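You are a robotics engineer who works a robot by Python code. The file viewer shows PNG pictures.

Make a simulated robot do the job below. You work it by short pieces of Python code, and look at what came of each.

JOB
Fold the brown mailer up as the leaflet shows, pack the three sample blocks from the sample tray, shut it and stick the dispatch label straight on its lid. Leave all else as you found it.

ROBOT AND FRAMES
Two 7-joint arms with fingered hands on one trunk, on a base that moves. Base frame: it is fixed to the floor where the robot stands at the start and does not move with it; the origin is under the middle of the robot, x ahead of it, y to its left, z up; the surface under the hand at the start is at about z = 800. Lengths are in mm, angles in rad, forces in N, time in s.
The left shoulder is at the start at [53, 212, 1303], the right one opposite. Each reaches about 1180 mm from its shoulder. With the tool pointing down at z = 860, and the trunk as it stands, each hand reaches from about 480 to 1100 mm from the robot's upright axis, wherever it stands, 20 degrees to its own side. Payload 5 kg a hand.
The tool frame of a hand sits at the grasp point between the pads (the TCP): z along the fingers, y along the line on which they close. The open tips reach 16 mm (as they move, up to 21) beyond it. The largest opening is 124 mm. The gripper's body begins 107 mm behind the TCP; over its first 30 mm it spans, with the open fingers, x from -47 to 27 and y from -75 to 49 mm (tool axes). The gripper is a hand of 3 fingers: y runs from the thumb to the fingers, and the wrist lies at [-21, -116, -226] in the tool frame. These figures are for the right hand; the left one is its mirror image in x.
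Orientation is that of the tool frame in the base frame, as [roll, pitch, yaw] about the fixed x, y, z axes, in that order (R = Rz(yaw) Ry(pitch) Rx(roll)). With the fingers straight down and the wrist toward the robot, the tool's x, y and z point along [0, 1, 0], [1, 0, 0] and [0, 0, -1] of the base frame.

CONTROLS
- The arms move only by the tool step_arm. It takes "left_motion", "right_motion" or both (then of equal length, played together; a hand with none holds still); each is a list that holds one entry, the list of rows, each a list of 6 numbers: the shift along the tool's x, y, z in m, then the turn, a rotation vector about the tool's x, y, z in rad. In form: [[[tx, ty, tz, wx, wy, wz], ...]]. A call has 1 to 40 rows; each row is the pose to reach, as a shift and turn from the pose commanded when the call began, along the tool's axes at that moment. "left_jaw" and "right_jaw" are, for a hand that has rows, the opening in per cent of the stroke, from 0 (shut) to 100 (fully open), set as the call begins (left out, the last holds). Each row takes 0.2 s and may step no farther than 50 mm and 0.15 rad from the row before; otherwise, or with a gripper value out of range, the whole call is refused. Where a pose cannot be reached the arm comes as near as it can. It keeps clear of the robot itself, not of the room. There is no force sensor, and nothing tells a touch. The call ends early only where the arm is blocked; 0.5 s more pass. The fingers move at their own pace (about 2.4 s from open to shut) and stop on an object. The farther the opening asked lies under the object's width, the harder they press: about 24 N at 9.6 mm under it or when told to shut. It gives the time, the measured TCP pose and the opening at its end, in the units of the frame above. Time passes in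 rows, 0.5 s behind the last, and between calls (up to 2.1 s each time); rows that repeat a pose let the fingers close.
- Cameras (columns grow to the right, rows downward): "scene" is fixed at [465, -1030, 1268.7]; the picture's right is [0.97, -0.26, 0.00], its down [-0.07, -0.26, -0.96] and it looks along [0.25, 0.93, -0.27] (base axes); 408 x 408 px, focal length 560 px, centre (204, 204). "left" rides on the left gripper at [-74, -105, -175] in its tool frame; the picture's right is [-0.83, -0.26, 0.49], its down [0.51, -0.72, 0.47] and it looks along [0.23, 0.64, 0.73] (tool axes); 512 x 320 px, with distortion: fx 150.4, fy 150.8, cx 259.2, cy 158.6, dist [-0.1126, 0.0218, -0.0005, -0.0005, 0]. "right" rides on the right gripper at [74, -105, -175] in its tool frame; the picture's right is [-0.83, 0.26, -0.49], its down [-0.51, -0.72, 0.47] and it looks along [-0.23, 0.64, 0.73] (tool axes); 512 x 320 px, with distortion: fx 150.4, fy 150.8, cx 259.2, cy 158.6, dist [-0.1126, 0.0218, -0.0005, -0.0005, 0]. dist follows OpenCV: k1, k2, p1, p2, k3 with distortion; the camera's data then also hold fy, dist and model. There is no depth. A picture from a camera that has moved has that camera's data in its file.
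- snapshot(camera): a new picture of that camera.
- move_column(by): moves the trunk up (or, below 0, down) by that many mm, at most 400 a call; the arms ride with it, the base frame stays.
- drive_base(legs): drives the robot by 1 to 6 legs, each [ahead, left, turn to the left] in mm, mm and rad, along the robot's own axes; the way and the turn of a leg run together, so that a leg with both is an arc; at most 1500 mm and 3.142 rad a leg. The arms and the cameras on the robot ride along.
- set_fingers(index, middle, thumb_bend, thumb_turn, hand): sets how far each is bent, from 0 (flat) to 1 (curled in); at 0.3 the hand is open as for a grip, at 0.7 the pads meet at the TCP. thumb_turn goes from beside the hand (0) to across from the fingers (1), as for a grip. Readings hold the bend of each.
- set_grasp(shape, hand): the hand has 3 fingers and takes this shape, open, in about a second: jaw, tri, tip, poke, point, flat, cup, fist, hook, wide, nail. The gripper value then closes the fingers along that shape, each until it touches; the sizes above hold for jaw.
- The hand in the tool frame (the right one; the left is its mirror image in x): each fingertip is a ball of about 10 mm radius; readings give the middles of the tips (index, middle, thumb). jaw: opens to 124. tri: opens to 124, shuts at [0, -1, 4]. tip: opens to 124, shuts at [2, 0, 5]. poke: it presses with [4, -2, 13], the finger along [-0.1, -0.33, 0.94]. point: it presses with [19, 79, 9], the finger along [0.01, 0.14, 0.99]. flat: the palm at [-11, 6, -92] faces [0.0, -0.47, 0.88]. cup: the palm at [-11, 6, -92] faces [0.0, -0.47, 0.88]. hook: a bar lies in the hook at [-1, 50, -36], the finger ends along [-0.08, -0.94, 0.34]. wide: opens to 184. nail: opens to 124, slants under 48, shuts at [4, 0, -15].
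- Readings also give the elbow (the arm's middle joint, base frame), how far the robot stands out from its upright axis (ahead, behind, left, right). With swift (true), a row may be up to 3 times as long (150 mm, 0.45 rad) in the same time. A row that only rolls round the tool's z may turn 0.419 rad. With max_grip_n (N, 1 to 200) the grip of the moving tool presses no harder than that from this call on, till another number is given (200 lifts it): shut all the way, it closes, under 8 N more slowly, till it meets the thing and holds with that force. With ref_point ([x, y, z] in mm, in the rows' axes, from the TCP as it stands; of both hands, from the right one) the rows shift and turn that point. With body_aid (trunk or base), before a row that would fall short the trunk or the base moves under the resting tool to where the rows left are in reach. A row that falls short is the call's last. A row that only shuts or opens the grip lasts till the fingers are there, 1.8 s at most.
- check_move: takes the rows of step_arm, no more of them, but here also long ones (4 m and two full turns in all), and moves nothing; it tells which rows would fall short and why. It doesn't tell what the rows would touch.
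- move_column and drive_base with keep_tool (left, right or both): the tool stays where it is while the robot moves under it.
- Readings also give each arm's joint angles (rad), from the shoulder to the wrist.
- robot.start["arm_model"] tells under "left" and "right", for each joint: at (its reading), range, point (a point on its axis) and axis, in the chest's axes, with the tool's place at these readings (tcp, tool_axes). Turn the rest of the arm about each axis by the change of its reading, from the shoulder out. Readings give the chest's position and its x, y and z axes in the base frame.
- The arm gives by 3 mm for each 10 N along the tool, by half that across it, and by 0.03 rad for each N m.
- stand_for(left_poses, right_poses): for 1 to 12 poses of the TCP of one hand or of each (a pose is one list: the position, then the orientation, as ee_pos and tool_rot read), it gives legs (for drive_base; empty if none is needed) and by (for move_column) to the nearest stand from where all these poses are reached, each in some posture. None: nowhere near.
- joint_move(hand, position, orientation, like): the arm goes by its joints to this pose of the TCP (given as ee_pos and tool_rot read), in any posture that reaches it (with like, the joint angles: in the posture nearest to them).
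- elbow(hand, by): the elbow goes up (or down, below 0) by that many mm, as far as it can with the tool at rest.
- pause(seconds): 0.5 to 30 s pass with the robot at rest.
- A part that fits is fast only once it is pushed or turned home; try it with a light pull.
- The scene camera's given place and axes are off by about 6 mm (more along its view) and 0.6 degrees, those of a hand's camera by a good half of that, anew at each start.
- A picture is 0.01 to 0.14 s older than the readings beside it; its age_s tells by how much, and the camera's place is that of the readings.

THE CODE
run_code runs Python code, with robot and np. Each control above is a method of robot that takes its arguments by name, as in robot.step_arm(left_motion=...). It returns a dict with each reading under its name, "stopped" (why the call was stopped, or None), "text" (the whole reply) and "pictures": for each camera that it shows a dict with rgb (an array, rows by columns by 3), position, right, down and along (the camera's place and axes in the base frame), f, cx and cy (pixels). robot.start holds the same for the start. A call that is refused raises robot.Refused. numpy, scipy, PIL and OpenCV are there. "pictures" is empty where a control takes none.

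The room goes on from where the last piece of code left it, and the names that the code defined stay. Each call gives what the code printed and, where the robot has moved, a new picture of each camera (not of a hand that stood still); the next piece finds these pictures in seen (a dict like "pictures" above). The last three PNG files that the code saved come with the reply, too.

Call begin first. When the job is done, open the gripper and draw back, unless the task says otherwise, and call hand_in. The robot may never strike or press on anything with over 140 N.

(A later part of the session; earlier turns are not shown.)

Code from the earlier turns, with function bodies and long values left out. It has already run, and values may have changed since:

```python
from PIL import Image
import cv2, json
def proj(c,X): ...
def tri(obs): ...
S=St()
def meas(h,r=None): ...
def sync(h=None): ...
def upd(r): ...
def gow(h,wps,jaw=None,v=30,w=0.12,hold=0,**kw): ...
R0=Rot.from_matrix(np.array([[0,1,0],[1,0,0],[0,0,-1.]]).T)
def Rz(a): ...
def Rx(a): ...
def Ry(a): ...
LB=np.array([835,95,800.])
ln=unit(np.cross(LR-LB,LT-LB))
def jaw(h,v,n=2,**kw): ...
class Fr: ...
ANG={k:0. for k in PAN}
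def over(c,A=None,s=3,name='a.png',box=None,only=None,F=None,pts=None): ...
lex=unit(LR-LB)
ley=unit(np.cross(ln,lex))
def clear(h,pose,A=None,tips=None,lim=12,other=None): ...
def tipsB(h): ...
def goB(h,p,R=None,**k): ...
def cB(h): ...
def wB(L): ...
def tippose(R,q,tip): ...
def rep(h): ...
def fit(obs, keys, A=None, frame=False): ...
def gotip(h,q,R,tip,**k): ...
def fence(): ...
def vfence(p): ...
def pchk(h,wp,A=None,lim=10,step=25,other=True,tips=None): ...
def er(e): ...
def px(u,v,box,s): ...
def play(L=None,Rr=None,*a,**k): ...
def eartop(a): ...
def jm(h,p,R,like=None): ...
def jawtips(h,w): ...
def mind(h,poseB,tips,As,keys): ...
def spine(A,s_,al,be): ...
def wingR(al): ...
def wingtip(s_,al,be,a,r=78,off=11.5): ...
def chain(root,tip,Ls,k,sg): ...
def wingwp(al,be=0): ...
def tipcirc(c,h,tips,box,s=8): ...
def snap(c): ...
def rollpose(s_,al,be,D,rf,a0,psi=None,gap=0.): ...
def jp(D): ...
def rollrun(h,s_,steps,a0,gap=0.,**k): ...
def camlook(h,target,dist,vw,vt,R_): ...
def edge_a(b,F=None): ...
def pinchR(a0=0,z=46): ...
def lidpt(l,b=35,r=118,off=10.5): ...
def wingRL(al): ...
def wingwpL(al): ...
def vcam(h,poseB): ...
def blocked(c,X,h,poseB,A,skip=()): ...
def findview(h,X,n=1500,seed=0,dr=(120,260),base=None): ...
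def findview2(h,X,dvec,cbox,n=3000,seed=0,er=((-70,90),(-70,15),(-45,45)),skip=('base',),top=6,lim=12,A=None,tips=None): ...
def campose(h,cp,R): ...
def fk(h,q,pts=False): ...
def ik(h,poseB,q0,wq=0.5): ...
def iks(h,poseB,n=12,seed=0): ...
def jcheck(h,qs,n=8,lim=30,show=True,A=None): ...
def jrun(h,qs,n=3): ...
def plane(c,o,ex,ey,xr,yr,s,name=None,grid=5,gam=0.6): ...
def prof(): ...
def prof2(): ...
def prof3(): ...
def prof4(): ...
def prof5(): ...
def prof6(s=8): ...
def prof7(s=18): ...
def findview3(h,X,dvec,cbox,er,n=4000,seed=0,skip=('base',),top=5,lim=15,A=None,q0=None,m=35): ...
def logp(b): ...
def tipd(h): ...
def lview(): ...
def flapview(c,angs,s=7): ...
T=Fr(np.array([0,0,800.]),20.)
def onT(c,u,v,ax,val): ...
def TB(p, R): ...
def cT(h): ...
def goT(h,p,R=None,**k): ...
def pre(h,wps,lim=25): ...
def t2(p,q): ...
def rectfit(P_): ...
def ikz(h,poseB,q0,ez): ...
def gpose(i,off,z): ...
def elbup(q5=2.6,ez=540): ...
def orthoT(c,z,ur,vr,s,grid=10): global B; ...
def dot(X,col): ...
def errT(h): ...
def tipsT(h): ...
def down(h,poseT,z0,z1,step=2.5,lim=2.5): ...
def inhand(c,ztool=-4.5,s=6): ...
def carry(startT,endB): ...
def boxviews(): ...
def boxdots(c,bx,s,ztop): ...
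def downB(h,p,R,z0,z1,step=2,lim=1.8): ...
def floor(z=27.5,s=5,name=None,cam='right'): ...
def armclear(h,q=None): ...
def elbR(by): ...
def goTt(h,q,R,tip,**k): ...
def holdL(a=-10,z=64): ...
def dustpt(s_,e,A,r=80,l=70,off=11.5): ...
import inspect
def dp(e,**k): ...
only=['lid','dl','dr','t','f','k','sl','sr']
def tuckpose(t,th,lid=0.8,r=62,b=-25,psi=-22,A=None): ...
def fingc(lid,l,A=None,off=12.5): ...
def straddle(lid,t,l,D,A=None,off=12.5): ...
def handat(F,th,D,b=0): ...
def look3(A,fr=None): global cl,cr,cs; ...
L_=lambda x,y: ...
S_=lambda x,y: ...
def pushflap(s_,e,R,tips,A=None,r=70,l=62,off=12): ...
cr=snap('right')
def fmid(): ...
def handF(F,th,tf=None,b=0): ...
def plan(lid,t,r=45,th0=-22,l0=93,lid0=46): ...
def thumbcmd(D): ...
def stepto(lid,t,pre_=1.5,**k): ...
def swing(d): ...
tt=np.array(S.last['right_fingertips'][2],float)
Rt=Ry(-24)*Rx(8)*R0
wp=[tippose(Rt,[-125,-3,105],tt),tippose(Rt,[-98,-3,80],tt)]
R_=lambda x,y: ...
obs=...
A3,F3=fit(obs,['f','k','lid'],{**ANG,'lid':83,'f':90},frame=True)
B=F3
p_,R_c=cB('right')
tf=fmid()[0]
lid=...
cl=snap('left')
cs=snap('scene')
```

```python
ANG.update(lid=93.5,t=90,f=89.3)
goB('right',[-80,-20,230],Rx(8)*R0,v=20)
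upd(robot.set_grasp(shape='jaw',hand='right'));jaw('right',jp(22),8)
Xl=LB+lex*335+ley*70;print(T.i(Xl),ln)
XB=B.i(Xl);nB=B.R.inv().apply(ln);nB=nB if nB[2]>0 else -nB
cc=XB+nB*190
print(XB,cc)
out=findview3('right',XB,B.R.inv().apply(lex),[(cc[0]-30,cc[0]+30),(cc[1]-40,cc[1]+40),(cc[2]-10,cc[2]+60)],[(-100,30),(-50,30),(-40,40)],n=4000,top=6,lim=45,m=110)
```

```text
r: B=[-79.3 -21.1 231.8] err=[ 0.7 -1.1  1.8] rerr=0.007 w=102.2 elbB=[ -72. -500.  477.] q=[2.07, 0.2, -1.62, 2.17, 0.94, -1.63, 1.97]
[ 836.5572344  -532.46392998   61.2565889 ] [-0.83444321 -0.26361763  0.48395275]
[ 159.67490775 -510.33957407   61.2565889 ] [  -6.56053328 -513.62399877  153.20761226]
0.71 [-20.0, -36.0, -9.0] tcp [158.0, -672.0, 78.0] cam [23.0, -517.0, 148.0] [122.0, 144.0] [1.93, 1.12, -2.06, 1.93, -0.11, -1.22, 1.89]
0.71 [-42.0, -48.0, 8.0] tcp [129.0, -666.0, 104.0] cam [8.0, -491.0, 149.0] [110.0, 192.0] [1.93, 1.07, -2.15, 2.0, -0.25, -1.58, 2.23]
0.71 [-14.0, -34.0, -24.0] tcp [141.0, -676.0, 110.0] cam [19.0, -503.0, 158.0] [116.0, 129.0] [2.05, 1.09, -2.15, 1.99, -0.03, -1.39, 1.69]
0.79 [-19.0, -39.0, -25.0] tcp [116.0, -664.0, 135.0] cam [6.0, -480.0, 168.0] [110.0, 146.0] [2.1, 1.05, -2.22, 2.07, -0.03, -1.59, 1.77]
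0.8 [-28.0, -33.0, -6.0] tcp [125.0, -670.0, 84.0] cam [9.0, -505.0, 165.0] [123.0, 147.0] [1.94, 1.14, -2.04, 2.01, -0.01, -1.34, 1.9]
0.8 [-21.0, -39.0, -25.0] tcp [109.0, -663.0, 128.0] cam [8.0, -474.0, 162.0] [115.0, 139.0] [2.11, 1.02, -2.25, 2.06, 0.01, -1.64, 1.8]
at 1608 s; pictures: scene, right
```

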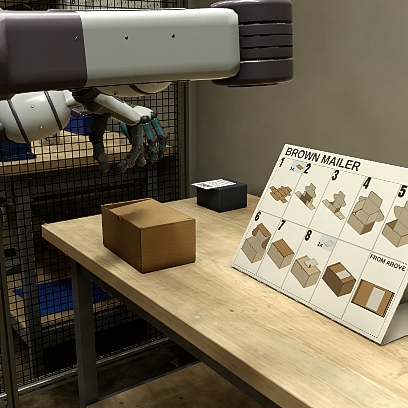

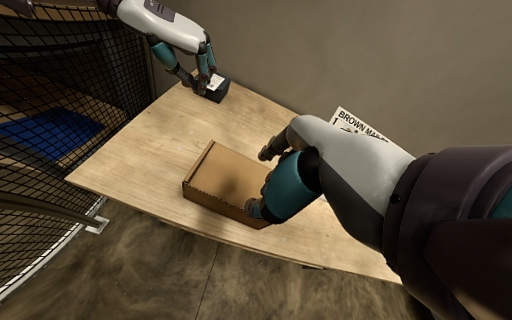

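```python
print(S.last['right_fingertips'],S.last['right_grip_width'])
wv=out[3]
wp=[([20,-200,210],Rz(-5)*Ry(-12)*R0),([45,-420,190],Rz(-12)*Ry(-22)*Rx(-10)*R0),([70,-640,160],Rz(-18)*Ry(-34)*Rx(-20)*R0),wv]
bad=pre('right',wp,lim=35)
if not bad:
    gow('right',wB(wp),v=30)
    cr=snap('right')
    # rectify the leaflet
    xs=np.arange(150,430,0.25);ys=np.arange(160,-5,-0.25);XX,YY=np.meshgrid(xs,ys)
    Pw=LB+XX[...,None]*lex+YY[...,None]*ley
    uv=proj(cr,Pw.reshape(-1,3)).reshape(*XX.shape,2).astype(np.float32)-0.5
    im=cv2.remap(np.asarray(cr['rgb']).astype(np.uint8),uv[...,0],uv[...,1],cv2.INTER_CUBIC);Image.fromarray(im).save('a.png')
```

```text
[[7.7, 64.5, 5.4], [-16.3, 5.7, 4.1], [-0.9, -27.8, 4.1]] 46.7
   [ 2.12  0.52 -1.8   2.26  0.7  -1.6   1.85] 0.0 460 {'leaflet': 353, 'box': 279, 'table': 356}
   [ 2.16  0.87 -1.99  2.35  0.41 -1.63  1.76] 0.0 423 {'leaflet': 353, 'box': 317, 'table': 310}
   [ 2.14  1.16 -2.16  2.23  0.04 -1.55  1.69] 0.0 472 {'leaflet': 301, 'box': 401, 'table': 230}
   [ 2.07  1.06 -2.18  2.07 -0.04 -1.59  1.75] 0.0 534 {'leaflet': 237, 'box': 385, 'table': 179}
r: B=[ 117.6 -664.7  134.8] err=[ 1.9 -0.7  0. ] rerr=0.001 w=0.1 elbB=[-303. -836.  443.] q=[2.04, 1.07, -2.14, 2.06, -0.05, -1.59, 1.73]
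at 1616 s; pictures: scene, right, a.png
```

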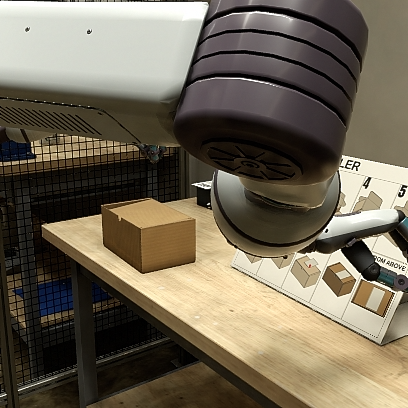

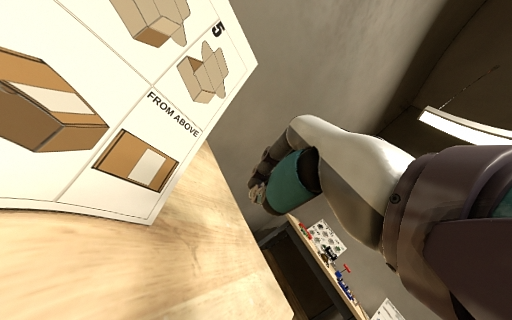

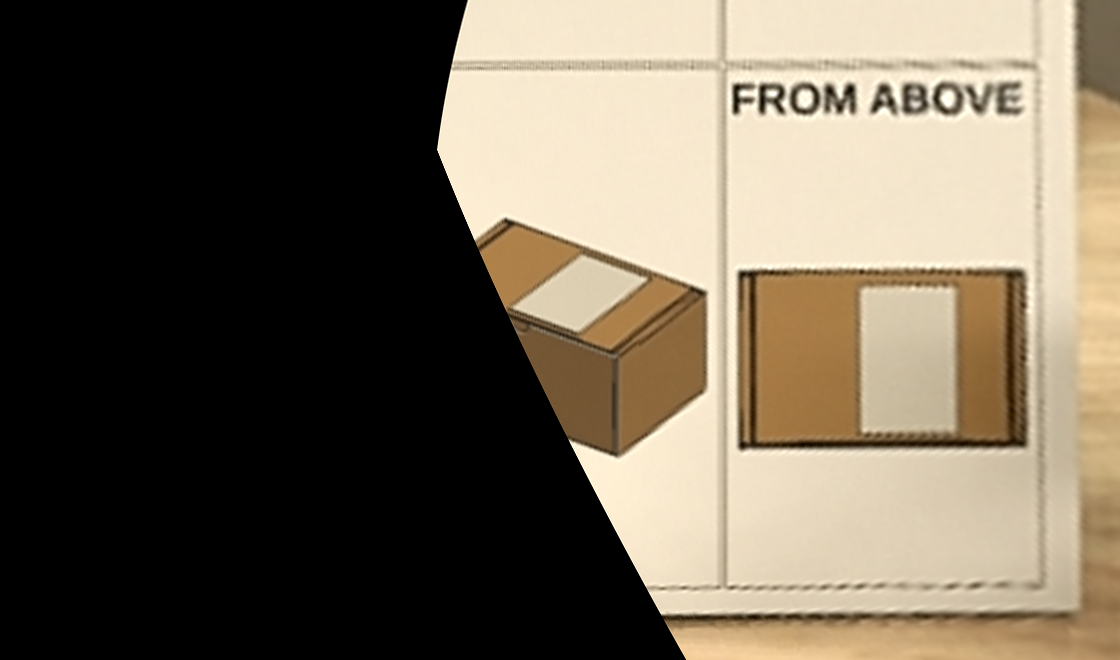

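```python
wp=[([70,-640,160],Rz(-18)*Ry(-34)*Rx(-20)*R0),([45,-420,200],Rz(-12)*Ry(-22)*Rx(-10)*R0),([40,-260,230],Rz(-5)*Ry(-12)*R0)]
gow('right',wB(wp),v=30)
LC=np.array([(872,598,872),(898,527,872),(1005,565,877),(976,635,877)],float)
print(T.i(LC).round(),B.i(LC).round())
XL=B.i(LC.mean(0))
out=findview3('left',XL,[1,0,0],[(XL[0]-130,XL[0]-20),(XL[1]-90,XL[1]+60),(210,280)],[(-60,60),(-50,10),(-30,30)],n=5000,top=8,lim=40,m=80)
```

```text
r: B=[  40.4 -260.4  230.5] err=[ 0.4 -0.4  0.5] rerr=0.004 w=0.1 elbB=[-162. -701.  494.] q=[2.12, 0.67, -1.76, 2.27, 0.7, -1.53, 1.73]
[[1024.  264.   72.]
 [1024.  188.   72.]
 [1138.  187.   77.]
 [1134.  263.   77.]] [[297. 296.  72.]
 [302. 221.  72.]
 [415. 227.  77.]
 [407. 302.  77.]]
0.69 [7.0, -31.0, 17.0] tcp [424.0, 399.0, 141.0] cam [275.0, 258.0, 211.0] [420.0, 221.0] [1.22, 0.44, 0.09, 1.02, 0.1, -0.64, -0.11]
0.73 [52.0, -7.0, 8.0] tcp [318.0, 417.0, 65.0] cam [320.0, 261.0, 216.0] [407.0, 211.0] [1.32, 0.65, -0.45, 0.98, 0.09, -1.34, 0.89]
0.74 [49.0, -26.0, 19.0] tcp [329.0, 407.0, 131.0] cam [324.0, 205.0, 212.0] [402.0, 230.0] [1.31, 0.63, -0.54, 1.1, -0.28, -1.4, 0.96]
0.77 [41.0, -25.0, 8.0] tcp [359.0, 416.0, 118.0] cam [300.0, 234.0, 220.0] [405.0, 237.0] [1.21, 0.59, -0.26, 1.13, -0.21, -1.09, 0.8]
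0.79 [44.0, -8.0, 6.0] tcp [348.0, 426.0, 89.0] cam [320.0, 272.0, 239.0] [413.0, 228.0] [1.36, 0.65, -0.42, 0.93, 0.14, -1.2, 0.73]
0.81 [38.0, -23.0, 17.0] tcp [333.0, 423.0, 121.0] cam [287.0, 232.0, 213.0] [421.0, 194.0] [1.21, 0.63, -0.34, 1.17, -0.2, -1.2, 0.74]
0.82 [40.0, -26.0, 22.0] tcp [340.0, 403.0, 141.0] cam [307.0, 202.0, 216.0] [401.0, 216.0] [1.27, 0.62, -0.46, 1.16, -0.28, -1.3, 0.82]
0.83 [27.0, 1.0, 29.0] tcp [309.0, 445.0, 101.0] cam [285.0, 265.0, 219.0] [421.0, 96.0] [1.42, 0.69, -0.58, 0.93, 0.18, -1.31, 0.33]
at 1619 s; pictures: scene, right
```

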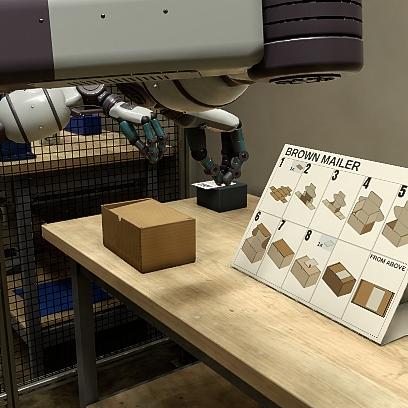

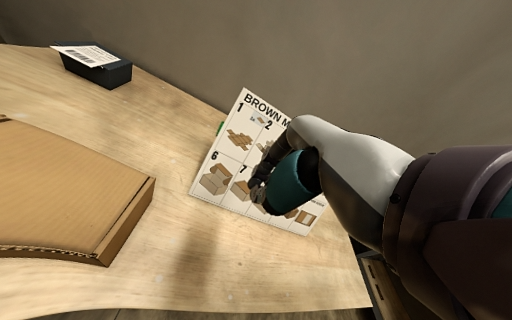

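```python
wp=[([250,270,200],Rz(-30)*Ry(-28)*Rx(10)*R0),([400,385,160],Rz(5)*Ry(-31)*Rx(15)*R0)]
bad=pre('left',wp,lim=30)
gow('left',wB(wp),v=30);print(fence())
v1=snap('left');u=proj(v1,LC.mean(0));print(u)
over(v1,name='a.png',s=6,box=(int(u[0])-80,int(u[1])-75,min(512,int(u[0])+80),min(320,int(u[1])+75)),only=[],pts=list(B.i(LC)))
```

```text
[ 0.88  0.9  -0.09  1.58  1.26 -0.84 -0.51] 0.0 699 {'leaflet': 526, 'box': 250, 'table': 185}
   [ 1.16  0.55 -0.03  1.16  0.25 -0.71 -0.03] 0.0 809 {'leaflet': 436, 'box': 131, 'table': 107}
l: B=[400.  385.2 160.9] err=[-0.   0.2  0.9] rerr=0.006 w=0.2 elbB=[-237.  273.  193.] q=[1.18, 0.64, -0.17, 1.16, 0.29, -0.69, 0.09]
386
[393.75357932 208.35391134]
at 1622 s; pictures: scene, left, a.png
```

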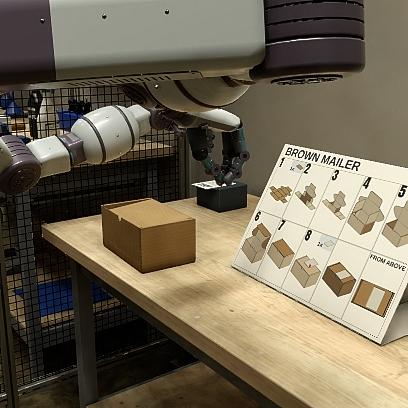

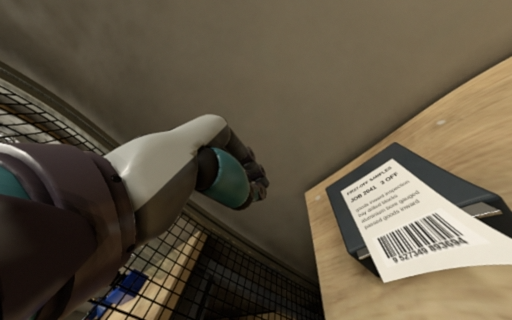

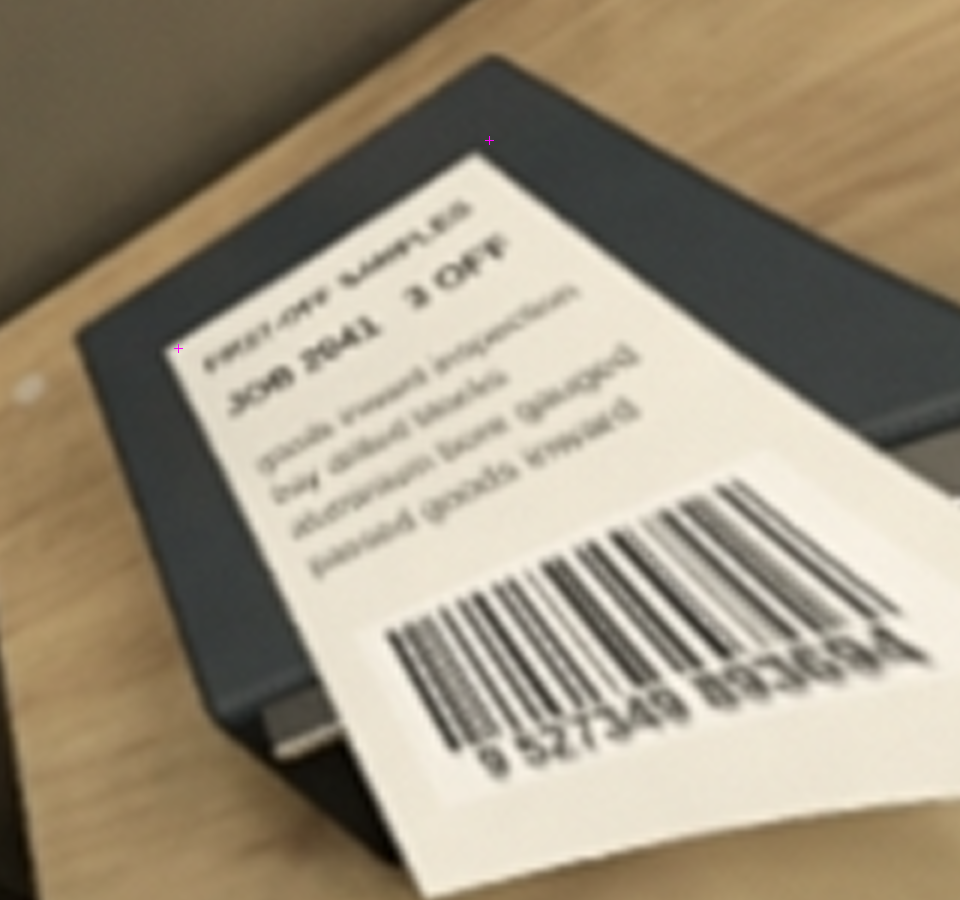

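```python
goB('left',[385,330,175],Rz(-8)*Ry(-20)*Rx(8)*R0,v=25)
v2=snap('left');over(v2,name='a.png',s=5,box=(290,110,490,290),only=[])
XN=B.i((LC[0]+LC[1])/2)+[20,0,0]
out=findview3('left',XN,[0,0,1],[(XN[0]-60,XN[0]+20),(XN[1]+110,XN[1]+190),(60,110)],[(-120,10),(-85,-30),(-40,40)],n=8000,top=8,lim=30,m=60)
```

```text
l: B=[385.1 330.4 175.3] err=[0.1 0.4 0.3] rerr=0.007 w=0.2 elbB=[-228.  296.  233.] q=[1.27, 0.7, -0.26, 1.13, 0.78, -0.89, -0.24]
at 1624 s; pictures: scene, left, a.png
```

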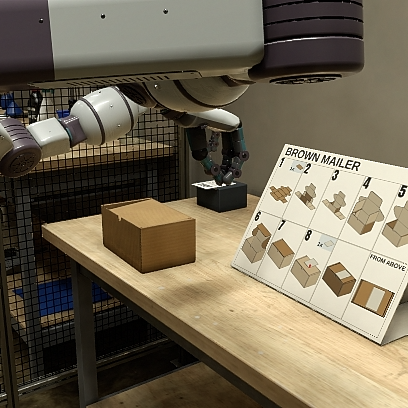

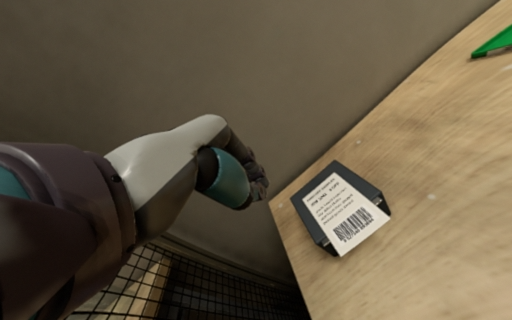

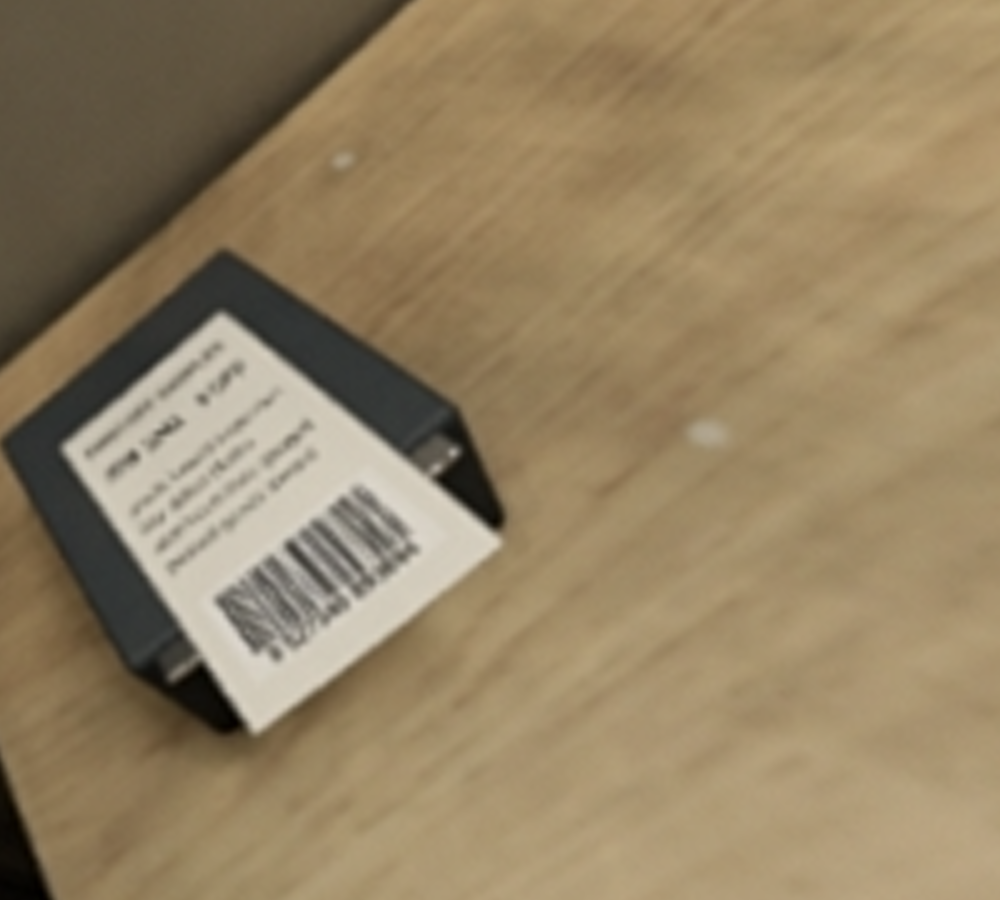

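```python
wp=[([410,340,150],Rz(-50)*Ry(-22)*Rx(5)*R0)]
bad=pre('left',wp,lim=25)
if not bad:
    gow('left',wB(wp),v=25);print(fence())
    v3=snap('left');u=proj(v3,LC.mean(0));print(u,B.i(v3['position']))
    bx=(int(u[0])-90,int(u[1])-80,int(u[0])+90,int(u[1])+80);print(bx)
    over(v3,name='a.png',s=6,box=bx,only=[])
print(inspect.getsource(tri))
```

```text
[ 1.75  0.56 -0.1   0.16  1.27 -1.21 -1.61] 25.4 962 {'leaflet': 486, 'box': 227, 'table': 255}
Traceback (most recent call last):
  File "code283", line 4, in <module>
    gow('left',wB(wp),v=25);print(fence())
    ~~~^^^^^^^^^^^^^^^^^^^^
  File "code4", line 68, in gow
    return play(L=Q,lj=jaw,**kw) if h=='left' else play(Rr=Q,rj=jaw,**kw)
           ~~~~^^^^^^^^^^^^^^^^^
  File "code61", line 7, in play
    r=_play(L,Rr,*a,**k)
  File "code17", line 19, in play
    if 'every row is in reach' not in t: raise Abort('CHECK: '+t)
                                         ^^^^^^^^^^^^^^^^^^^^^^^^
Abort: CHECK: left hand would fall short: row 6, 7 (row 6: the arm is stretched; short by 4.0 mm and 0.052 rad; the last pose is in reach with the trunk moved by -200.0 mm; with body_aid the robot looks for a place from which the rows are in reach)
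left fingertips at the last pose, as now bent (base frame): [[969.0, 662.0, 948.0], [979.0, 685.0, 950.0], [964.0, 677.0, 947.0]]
at 1624 s; pictures: scene
```

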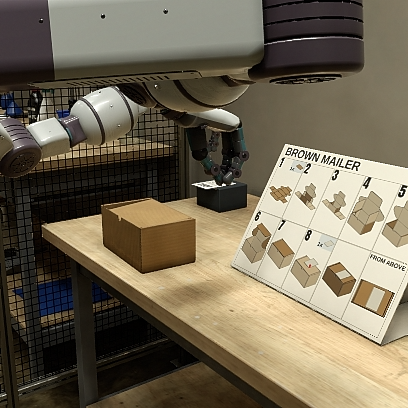

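```python
wp=[([300,300,170],Rz(0)*Ry(-40)*R0),([215,285,120],Rz(4)*Ry(-55)*R0)]
bad=pre('left',wp,lim=25)
if not bad:
    gow('left',wB(wp),v=25);print(fence(),armclear('left'))
    v3=snap('left');u=proj(v3,LC.mean(0));print(u,B.i(v3['position']))
    bx=(int(u[0])-50,int(u[1])-45,int(u[0])+60,int(u[1])+55);print(bx)
    over(v3,name='a.png',s=9,box=bx,only=[])
```

```text
   [ 0.82  0.62  0.09  1.56  0.67 -0.65 -0.08] 0.0 703 {'leaflet': 475, 'box': 153, 'table': 96}
   [ 0.52  0.47  0.25  1.74  0.6  -0.3  -0.13] 0.0 647 {'leaflet': 462, 'box': 113, 'table': 39}
l: B=[215.1 285.8 118.8] err=[ 0.1  0.8 -1.2] rerr=0.006 w=0.2 elbB=[-465.  246.   48.] q=[0.5, 0.52, 0.2, 1.75, 0.45, -0.27, 0.07]
398 {'leaflet': 459, 'box': 117, 'table': 41}
[295.44647605 184.88887602] [ 16.00804183 195.16363401 132.1       ]
(245, 139, 355, 239)
at 1626 s; pictures: scene, left, a.png
```

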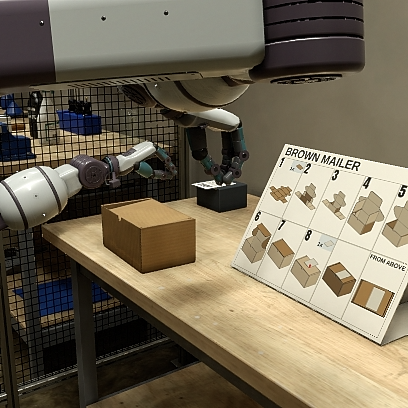

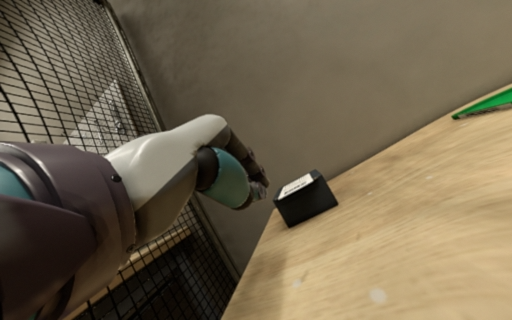

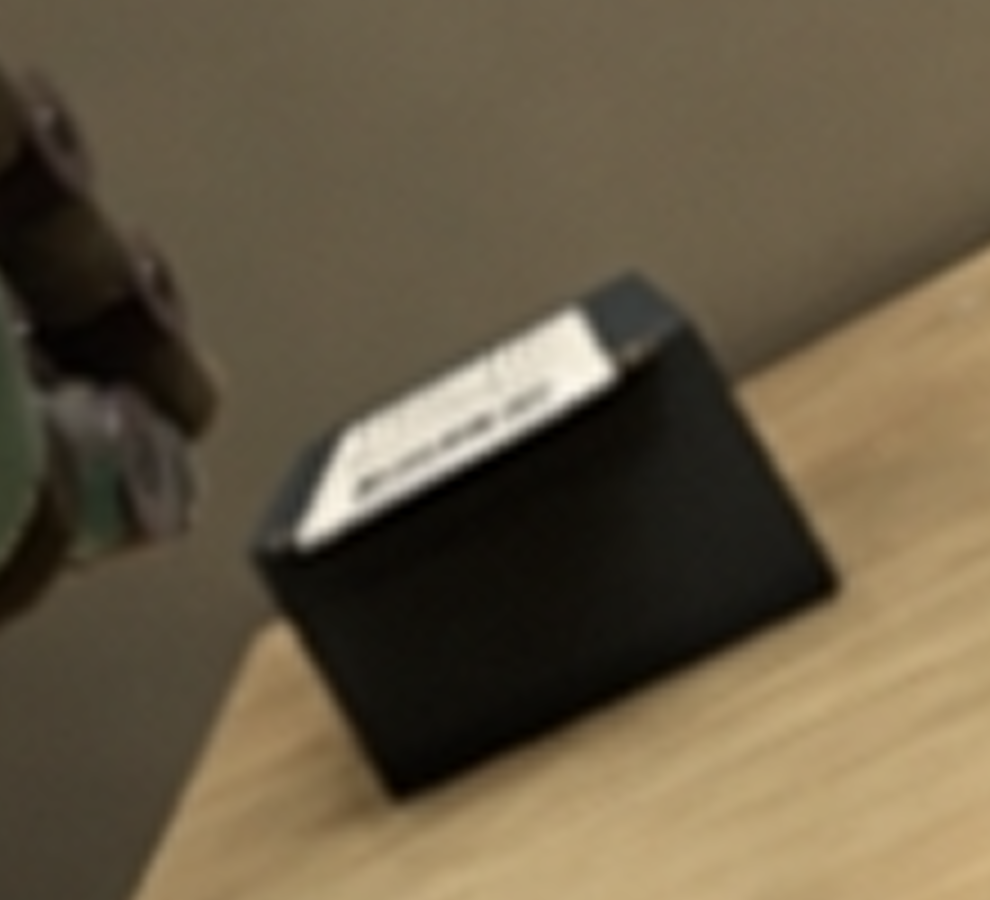

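```python
V1=lambda x,y:(v1,313+x/6,133+y/6);V2=lambda x,y:(v2,290+x/5,110+y/5);V3=lambda x,y:(v3,245+x/9,139+y/9)
PT={}
for k,o in {'FL':[V1(165,350),V2(61,448),V3(347,425)],'FR':[V1(477,153),V2(222,310),V3(577,305)],'NL':[V1(426,898),V2(254,735),V3(295,551)],'NR':[V2(503,541),V3(620,373)],
 'barL':[V1(278,753),V2(170,680)],'barR':[V2(460,452),V3(665,338)],'tFL':[V1(75,335),V2(2,440),V3(315,435)],'tFR':[V1(492,53),V2(224,247),V3(632,267)],'tNL':[V1(215,715),V2(128,662),V3(250,548)],'tNR':[V2(455,405),V3(692,322)],'bNL':[V2(222,737),V3(398,803)],'bNR':[V2(507,522),V3(842,588)]}.items():
    X,r=tri(o);PT[k]=T.i(X);print(k,PT[k].round(1),np.round(r,1))
print(np.linalg.norm(PT['FL']-PT['FR']),np.linalg.norm(PT['NL']-PT['NR']),np.linalg.norm(PT['FL']-PT['NL']),np.linalg.norm(PT['FR']-PT['NR']))
```

```text
FL [1133.4  263.9   77.3] [2.3 1.9 2.3]
FR [1136.9  188.8   75. ] [2.  1.7 1.9]
NL [1024.1  263.7   73.6] [1.8 1.7 0.6]
NR [1023.9  186.3   74.7] [1.8 1.8]
barL [1035.2  269.1   97.7] [1.4 1.4]
barR [1047.7  174.9   71.9] [2.2 2.2]
tFL [1155.6  281.3   76.4] [3.7 1.9 4.7]
tFR [1161.7  169.4   73.3] [2.2 1.8 2. ]
tNL [1057.8  283.1   72.5] [1.5 1.  0.8]
tNR [1058.9  166.4   70.2] [1. 1.]
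bNL [1055.2  282.8    1.7] [1.6 1.6]
bNR [1055.4  167.7    2.6] [1.4 1.4]
75.22272014479003 77.41913693222986 109.32260220459035 113.09135510730378
at 1626 s; pictures: none, as the robot has not moved
```

```python
def T2B(p,R): return B.i(T.p(p)),B.R.inv()*T.R*R
RLb=Ry(-62)*R0
wpick=T2B([1034,223.5,79],RLb);wpre=T2B([975,223.5,82],RLb)
q=np.array(S.last['left_joint angles'])
for ez in (150,200,250,300):
    qq,e=ikz('left',wpick,q,ez);J=fk('left',qq,True)[2];print(ez,qq.round(2),round(e,1),T.i(J[3]).round(),vfence(J[3]),armclear('left',qq),clear('left',B.pose(*wpick),lim=60));q=qq
XN=B.i(T.p([1040,225,80]))
out=findview3('right',XN,[1,0,0],[(XN[0]-160,XN[0]+20),(XN[1]-330,XN[1]-150),(120,260)],[(-10,110),(-70,0),(-40,40)],n=8000,top=8,lim=45,m=60)
```

```text
150 [ 0.8   0.83 -0.47  1.43  1.75  0.4  -0.87] 0.0 [355. 348. 150.] 312 {'leaflet': 399, 'box': 106, 'table': 21} {'k': (59, 'cam'), 'kl': (59, 'cam'), 'sl': (55, 'cam'), 'table': (31, 'wrist')}
200 [ 0.92  0.94 -0.75  1.43  1.85  0.55 -0.79] 0.0 [375. 378. 200.] 282 {'leaflet': 399, 'box': 106, 'table': 34} {'k': (59, 'cam'), 'kl': (59, 'cam'), 'sl': (55, 'cam'), 'table': (31, 'wrist')}
250 [ 1.12  1.03 -1.07  1.43  1.94  0.68 -0.71] 0.0 [399. 396. 250.] 264 {'leaflet': 399, 'box': 106, 'table': 34} {'k': (59, 'cam'), 'kl': (59, 'cam'), 'sl': (55, 'cam'), 'table': (31, 'wrist')}
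300 [ 1.37  1.07 -1.46  1.43  2.03  0.82 -0.63] 0.0 [428. 402. 300.] 258 {'leaflet': 399, 'box': 106, 'table': 34} {'k': (59, 'cam'), 'kl': (59, 'cam'), 'sl': (55, 'cam'), 'table': (31, 'wrist')}
0.66 [16.0, -37.0, -1.0] tcp [389.0, -2.0, 75.0] cam [187.0, 21.0, 151.0] [67.0, 69.0] [1.84, -0.0, -1.92, 1.0, 0.01, -0.7, 1.83]
0.7 [19.0, -43.0, -12.0] tcp [393.0, 57.0, 148.0] cam [185.0, 101.0, 190.0] [64.0, 125.0] [1.93, -0.15, -2.0, 0.94, 0.07, -0.87, 1.78]
0.73 [17.0, -42.0, -10.0] tcp [384.0, 32.0, 99.0] cam [177.0, 77.0, 148.0] [79.0, 79.0] [1.88, -0.11, -2.02, 0.97, 0.01, -0.88, 1.84]
0.76 [-4.0, -43.0, 19.0] tcp [381.0, 38.0, 92.0] cam [176.0, 67.0, 157.0] [62.0, 151.0] [1.81, -0.07, -1.95, 0.98, -0.17, -0.87, 2.24]
0.77 [36.0, -57.0, -17.0] tcp [401.0, 32.0, 161.0] cam [184.0, 28.0, 152.0] [63.0, 116.0] [1.93, -0.05, -2.12, 1.0, -0.47, -0.84, 2.25]
0.79 [28.0, -43.0, -9.0] tcp [412.0, 47.0, 167.0] cam [200.0, 46.0, 212.0] [67.0, 136.0] [1.91, -0.05, -1.91, 0.95, -0.09, -0.6, 1.81]
0.8 [-9.0, -36.0, 26.0] tcp [377.0, 35.0, 104.0] cam [181.0, 59.0, 194.0] [65.0, 187.0] [1.8, -0.02, -1.85, 1.03, -0.06, -0.84, 2.2]
0.8 [6.0, -25.0, -8.0] tcp [346.0, 19.0, 98.0] cam [173.0, 100.0, 202.0] [74.0, 83.0] [1.92, -0.12, -1.9, 1.01, 0.46, -1.04, 1.54]
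at 1626 s; pictures: none, as the robot has not moved
```

```python
upd(robot.elbow(hand='left',by=170));sync('left');print(rep('left'),fence(),armclear('left'))
jaw('left',jp(52),7,max_grip_n=6)
bad=pre('left',[wpre],lim=20)
if not bad: goB('left',*wpre,v=15,w=.06);print(fence(),armclear('left'),S.last['left_fingertips'])
wp=[([40,-120,240],Rz(5)*Ry(-20)*R0),([170,-20,220],Rz(15)*Ry(-35)*R0),([385,25,160],Rz(20)*Ry(-45)*Rx(-8)*R0)]
bad=pre('right',wp,lim=35)
if not bad:
    gow('right',wB(wp),v=28);print(armclear('right'))
LT_=[B.i(T.p(PT[k])) for k in('NL','NR','FL','FR','barR')]
cr=snap('right');over(cr,name='b.png',s=6,box=(0,50,160,190),only=[],pts=LT_+list(tipsB('left')))
cl=snap('left');over(cl,name='c.png',s=7,box=(220,110,360,240),only=[],pts=LT_+list(tipsB('left')))
```

```text
l: B=[213.5 285.8 118.8] err=[0. 0. 0.] rerr=0.000 w=0.2 elbB=[-460.  412.  212.] q=[0.55, 1.05, -0.33, 1.75, -0.84, -0.45, 1.88] 233 {'leaflet': 460, 'box': 138, 'table': 91}
   [ 0.63  0.88 -0.38  1.6  -1.3  -0.44  2.18] 0.0 693 {'leaflet': 411, 'box': 103, 'table': 24}
l: B=[251.  253.2  83. ] err=[0.7 0.3 1. ] rerr=0.003 w=30.0 elbB=[-436.  334.  118.] q=[0.59, 0.79, -0.24, 1.6, -1.32, -0.34, 2.09]
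312 {'leaflet': 409, 'box': 101, 'table': 16} [[-8.6, 25.2, 5.2], [16.1, 25.8, 5.0], [-0.5, -27.3, 3.6]]
   [ 2.12  0.4  -1.77  2.2   0.56 -1.55  1.78] 0.0 483 {'leaflet': 346, 'box': 273, 'table': 360}
   [ 2.06  0.25 -1.86  1.85  0.2  -1.24  1.77] 0.0 610 {'leaflet': 247, 'box': 185, 'table': 290}
   [ 1.92 -0.02 -1.94  1.1  -0.07 -0.85  1.85] 0.0 822 {'leaflet': 78, 'box': 109, 'table': 190}
r: B=[385.3  26.2 160.3] err=[0.3 1.2 0.3] rerr=0.006 w=0.0 elbB=[ -72. -397.  388.] q=[1.91, -0.01, -1.91, 1.1, -0.08, -0.84, 1.82]
{'leaflet': 76, 'box': 108, 'table': 190}
at 1637 s; pictures: scene, right, left, b.png, c.png
```

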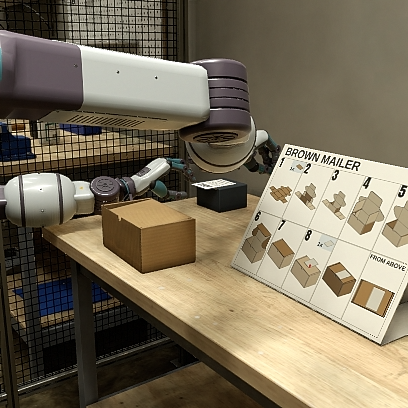

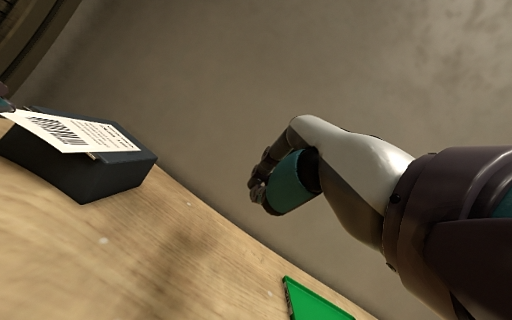

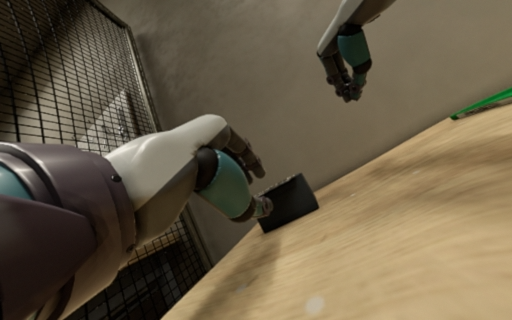

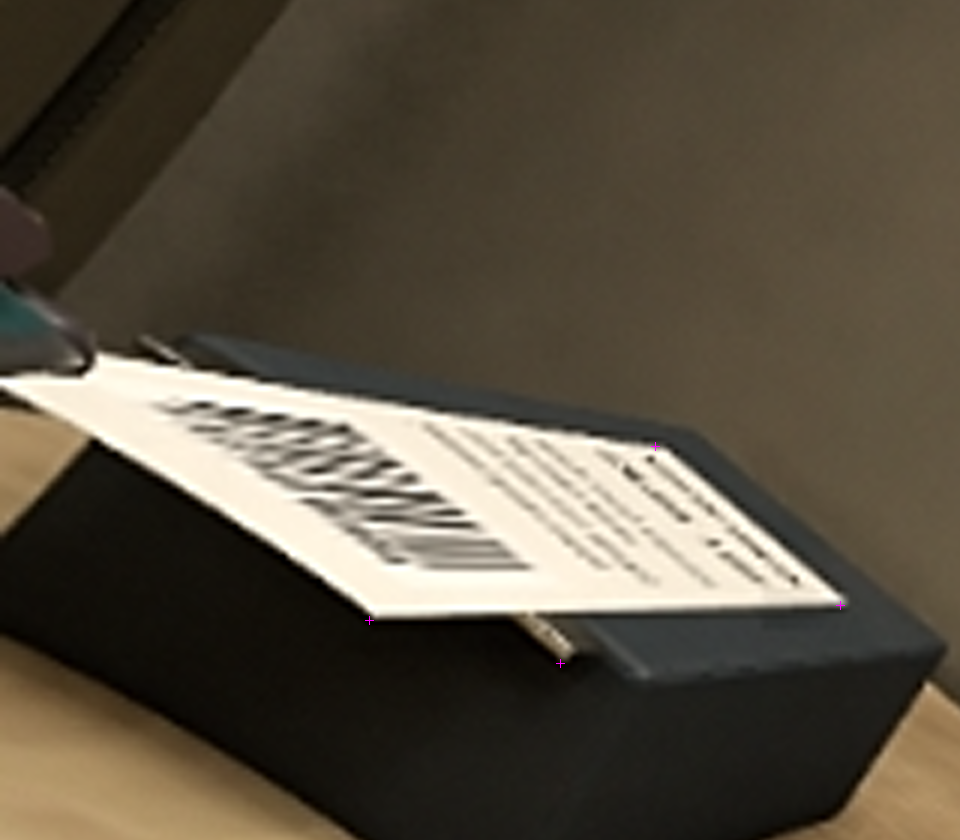

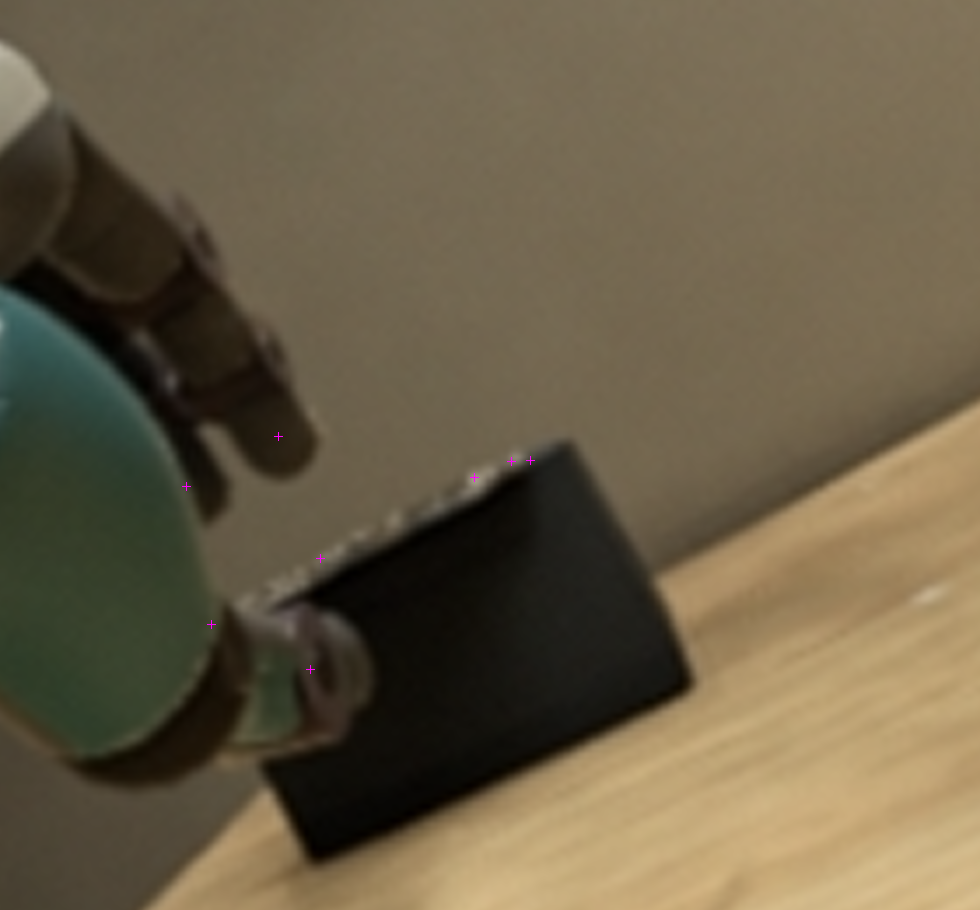

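```python
upd(robot.elbow(hand='left',by=130));sync('left');print(rep('left'),fence(),armclear('left'))
goB('right',[345,85,165],Rz(42)*Ry(-47)*Rx(-8)*R0,v=20) if not pchk('right',[([345,85,165],Rz(42)*Ry(-47)*Rx(-8)*R0)],lim=40) else None
print(armclear('right'))
goB('left',*T2B([1010,223.5,79],RLb),v=8);print(armclear('left'),fence())
goB('left',*wpick,v=4);print(armclear('left'),fence(),tipsT('left').round(1).tolist())
def lab(name='b.png'):
    global cr
    cr=snap('right');u=proj(cr,meas('left')[0]);x=int(np.clip(u[0]-60,0,330));y=int(np.clip(u[1]-65,0,180))
    over(cr,name=name,s=6,box=(x,y,x+170,y+140),only=[]);return x,y
print(lab())
```

```text
l: B=[251.3 253.5  83.2] err=[0. 0. 0.] rerr=0.000 w=30.0 elbB=[-382.  414.  255.] q=[0.96, 1.11, -0.96, 1.6, -1.17, -0.73, 2.35] 235 {'leaflet': 410, 'box': 102, 'table': 38}
r: B=[343.3  85.7 165.7] err=[-1.7  0.7  0.7] rerr=0.007 w=0.0 elbB=[ -71. -424.  379.] q=[1.88, 0.04, -1.87, 1.14, -0.41, -0.5, 1.98]
{'leaflet': 70, 'box': 108, 'table': 187}
l: B=[285.4 255.   78.5] err=[ 0.1  0.  -0.5] rerr=0.002 w=30.0 elbB=[-363.  398.  242.] q=[1.0, 1.04, -0.94, 1.5, -1.21, -0.67, 2.37]
{'leaflet': 401, 'box': 102, 'table': 34} 253
l: B=[309.6 255.   79. ] err=[ 0.4 -1.5  0. ] rerr=0.003 w=30.0 elbB=[-345.  383.  226.] q=[1.03, 1.0, -0.94, 1.43, -1.24, -0.63, 2.39]
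{'leaflet': 397, 'box': 104, 'table': 33} 269 [[1050.7, 213.4, 98.9], [1050.8, 238.1, 99.5], [1024.7, 221.4, 53.2]]
(91, 99)
at 1643 s; pictures: scene, right, left, b.png
```

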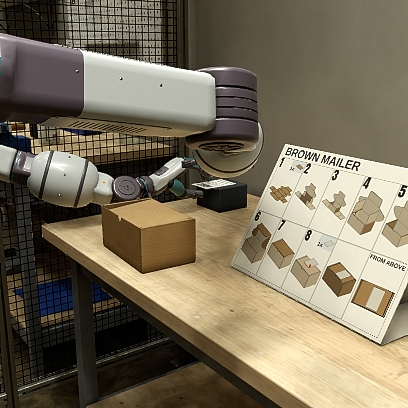

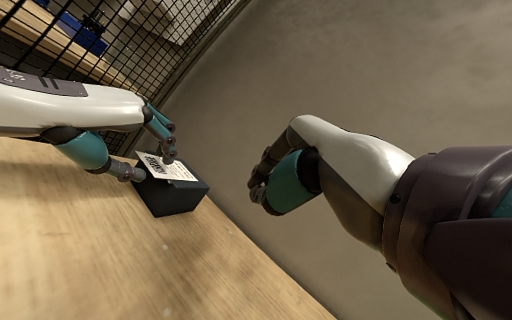

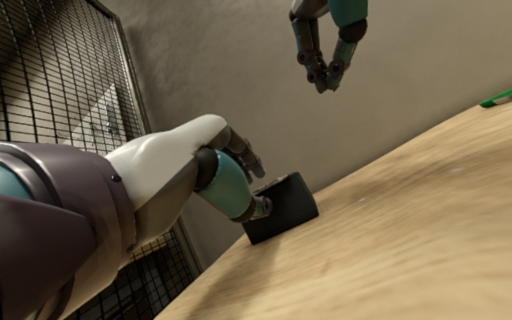

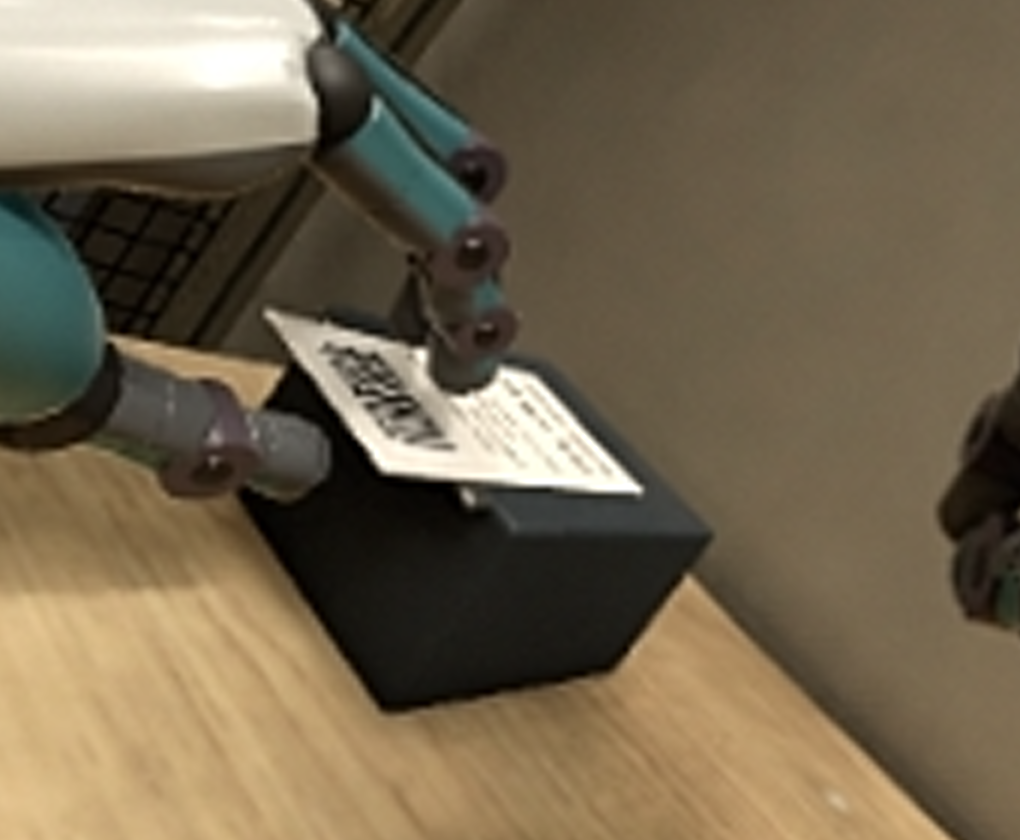

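```python
goB('left',*T2B([1036,224.5,79.5],RLb),v=2)
jaw('left',0,12,max_grip_n=6);jaw('left',0,4)
print(S.last['left_grip_width'],S.last['left_fingertips'],tipsT('left').round(1).tolist(),errT('left').round(1))
print(lab())
cl=snap('left');over(cl,name='c.png',s=7,box=(220,120,360,250),only=[])
```

```text
l: B=[311.6 256.6  77.9] err=[ 0.4 -1.  -1.6] rerr=0.003 w=30.0 elbB=[-342.  382.  229.] q=[1.03, 1.0, -0.94, 1.43, -1.24, -0.63, 2.39]
0.0 [[-8.2, 8.9, 4.7], [16.2, 9.2, 3.9], [0.1, -12.0, 3.7]] [[1044.4, 214.0, 85.7], [1043.8, 238.4, 86.3], [1033.8, 222.3, 67.7]] [ 0.1 -2.3  0.5]
(92, 98)
at 1648 s; pictures: scene, left, b.png, c.png
```

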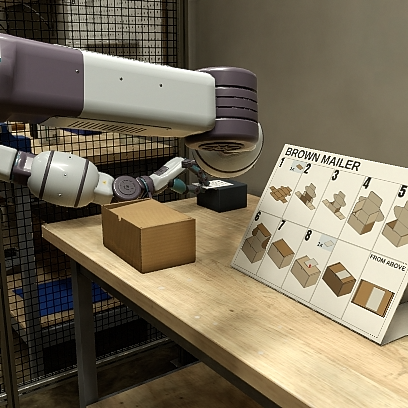

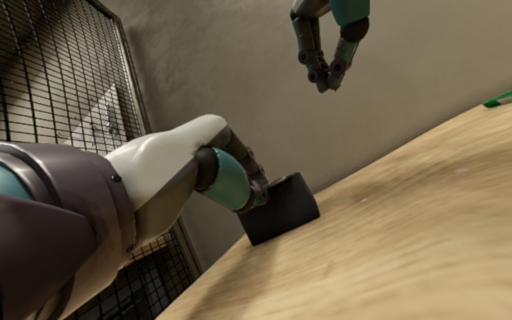

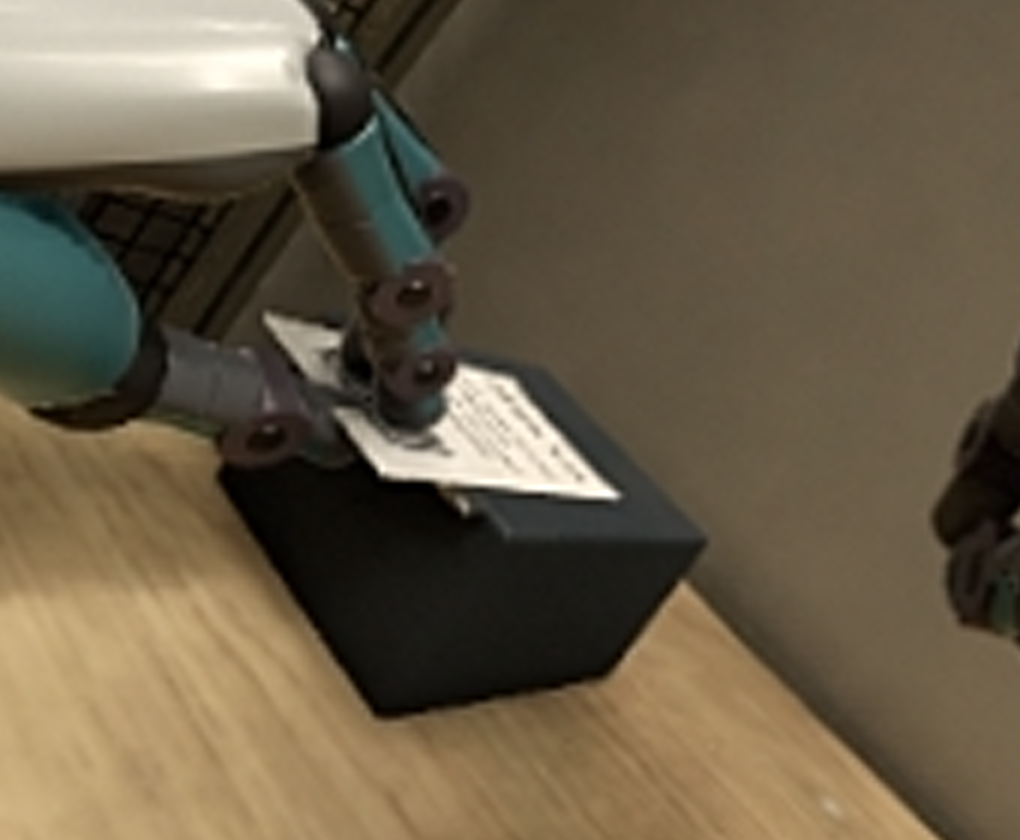

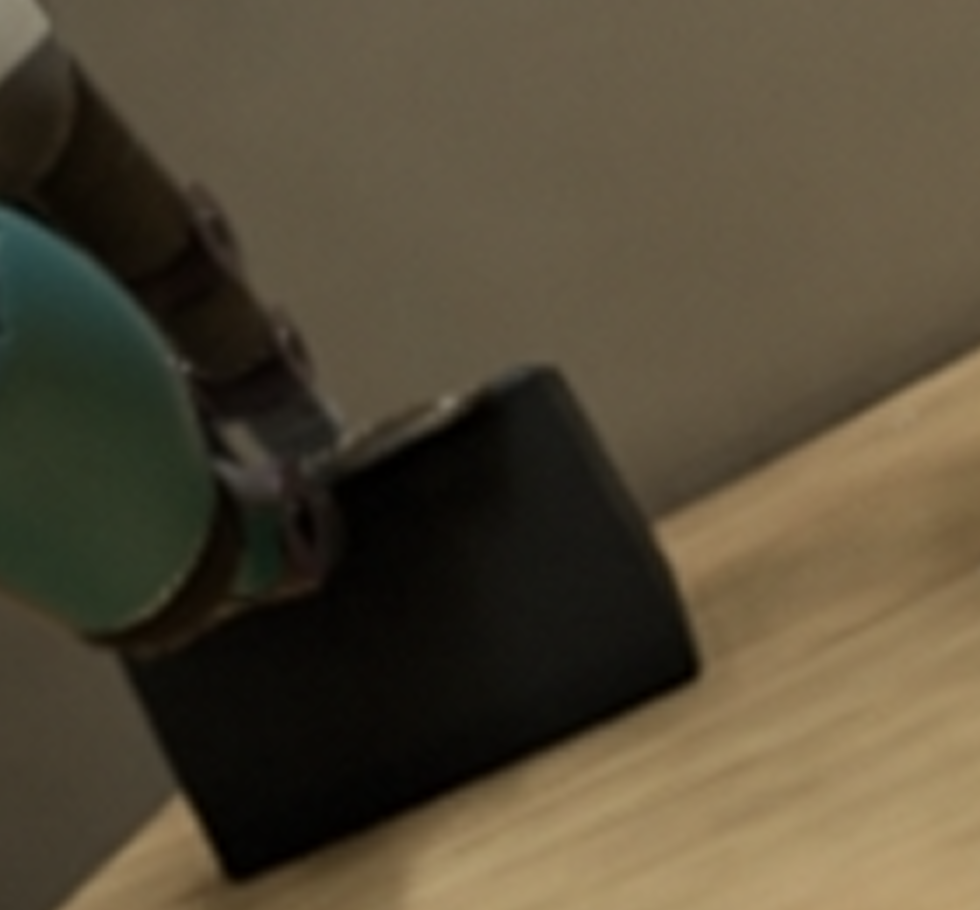

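```python
over(cr,name='a.png',s=14,box=(125,135,205,195),only=[])
goB('left',*T2B([1036,224.5,88],RLb),v=2)
print(S.last['left_grip_width'],S.last['left_fingertips'],tipsT('left').round(1).tolist())
cr=snap('right');over(cr,name='b.png',s=14,box=(125,135,205,195),only=[])
cl=snap('left');over(cl,name='c.png',s=10,box=(230,150,330,230),only=[])
```

```text
l: B=[311.  255.5  88.5] err=[-0.2 -2.1  0.5] rerr=0.002 w=0.0 elbB=[-344.  382.  236.] q=[1.04, 1.0, -0.93, 1.44, -1.22, -0.62, 2.38]
0.0 [[-8.2, 8.9, 4.7], [16.2, 9.2, 3.9], [0.5, -10.8, 3.6]] [[1043.9, 214.2, 94.2], [1043.4, 238.6, 94.8], [1033.7, 222.9, 77.3]]
at 1649 s; pictures: scene, left, a.png, b.png, c.png
```

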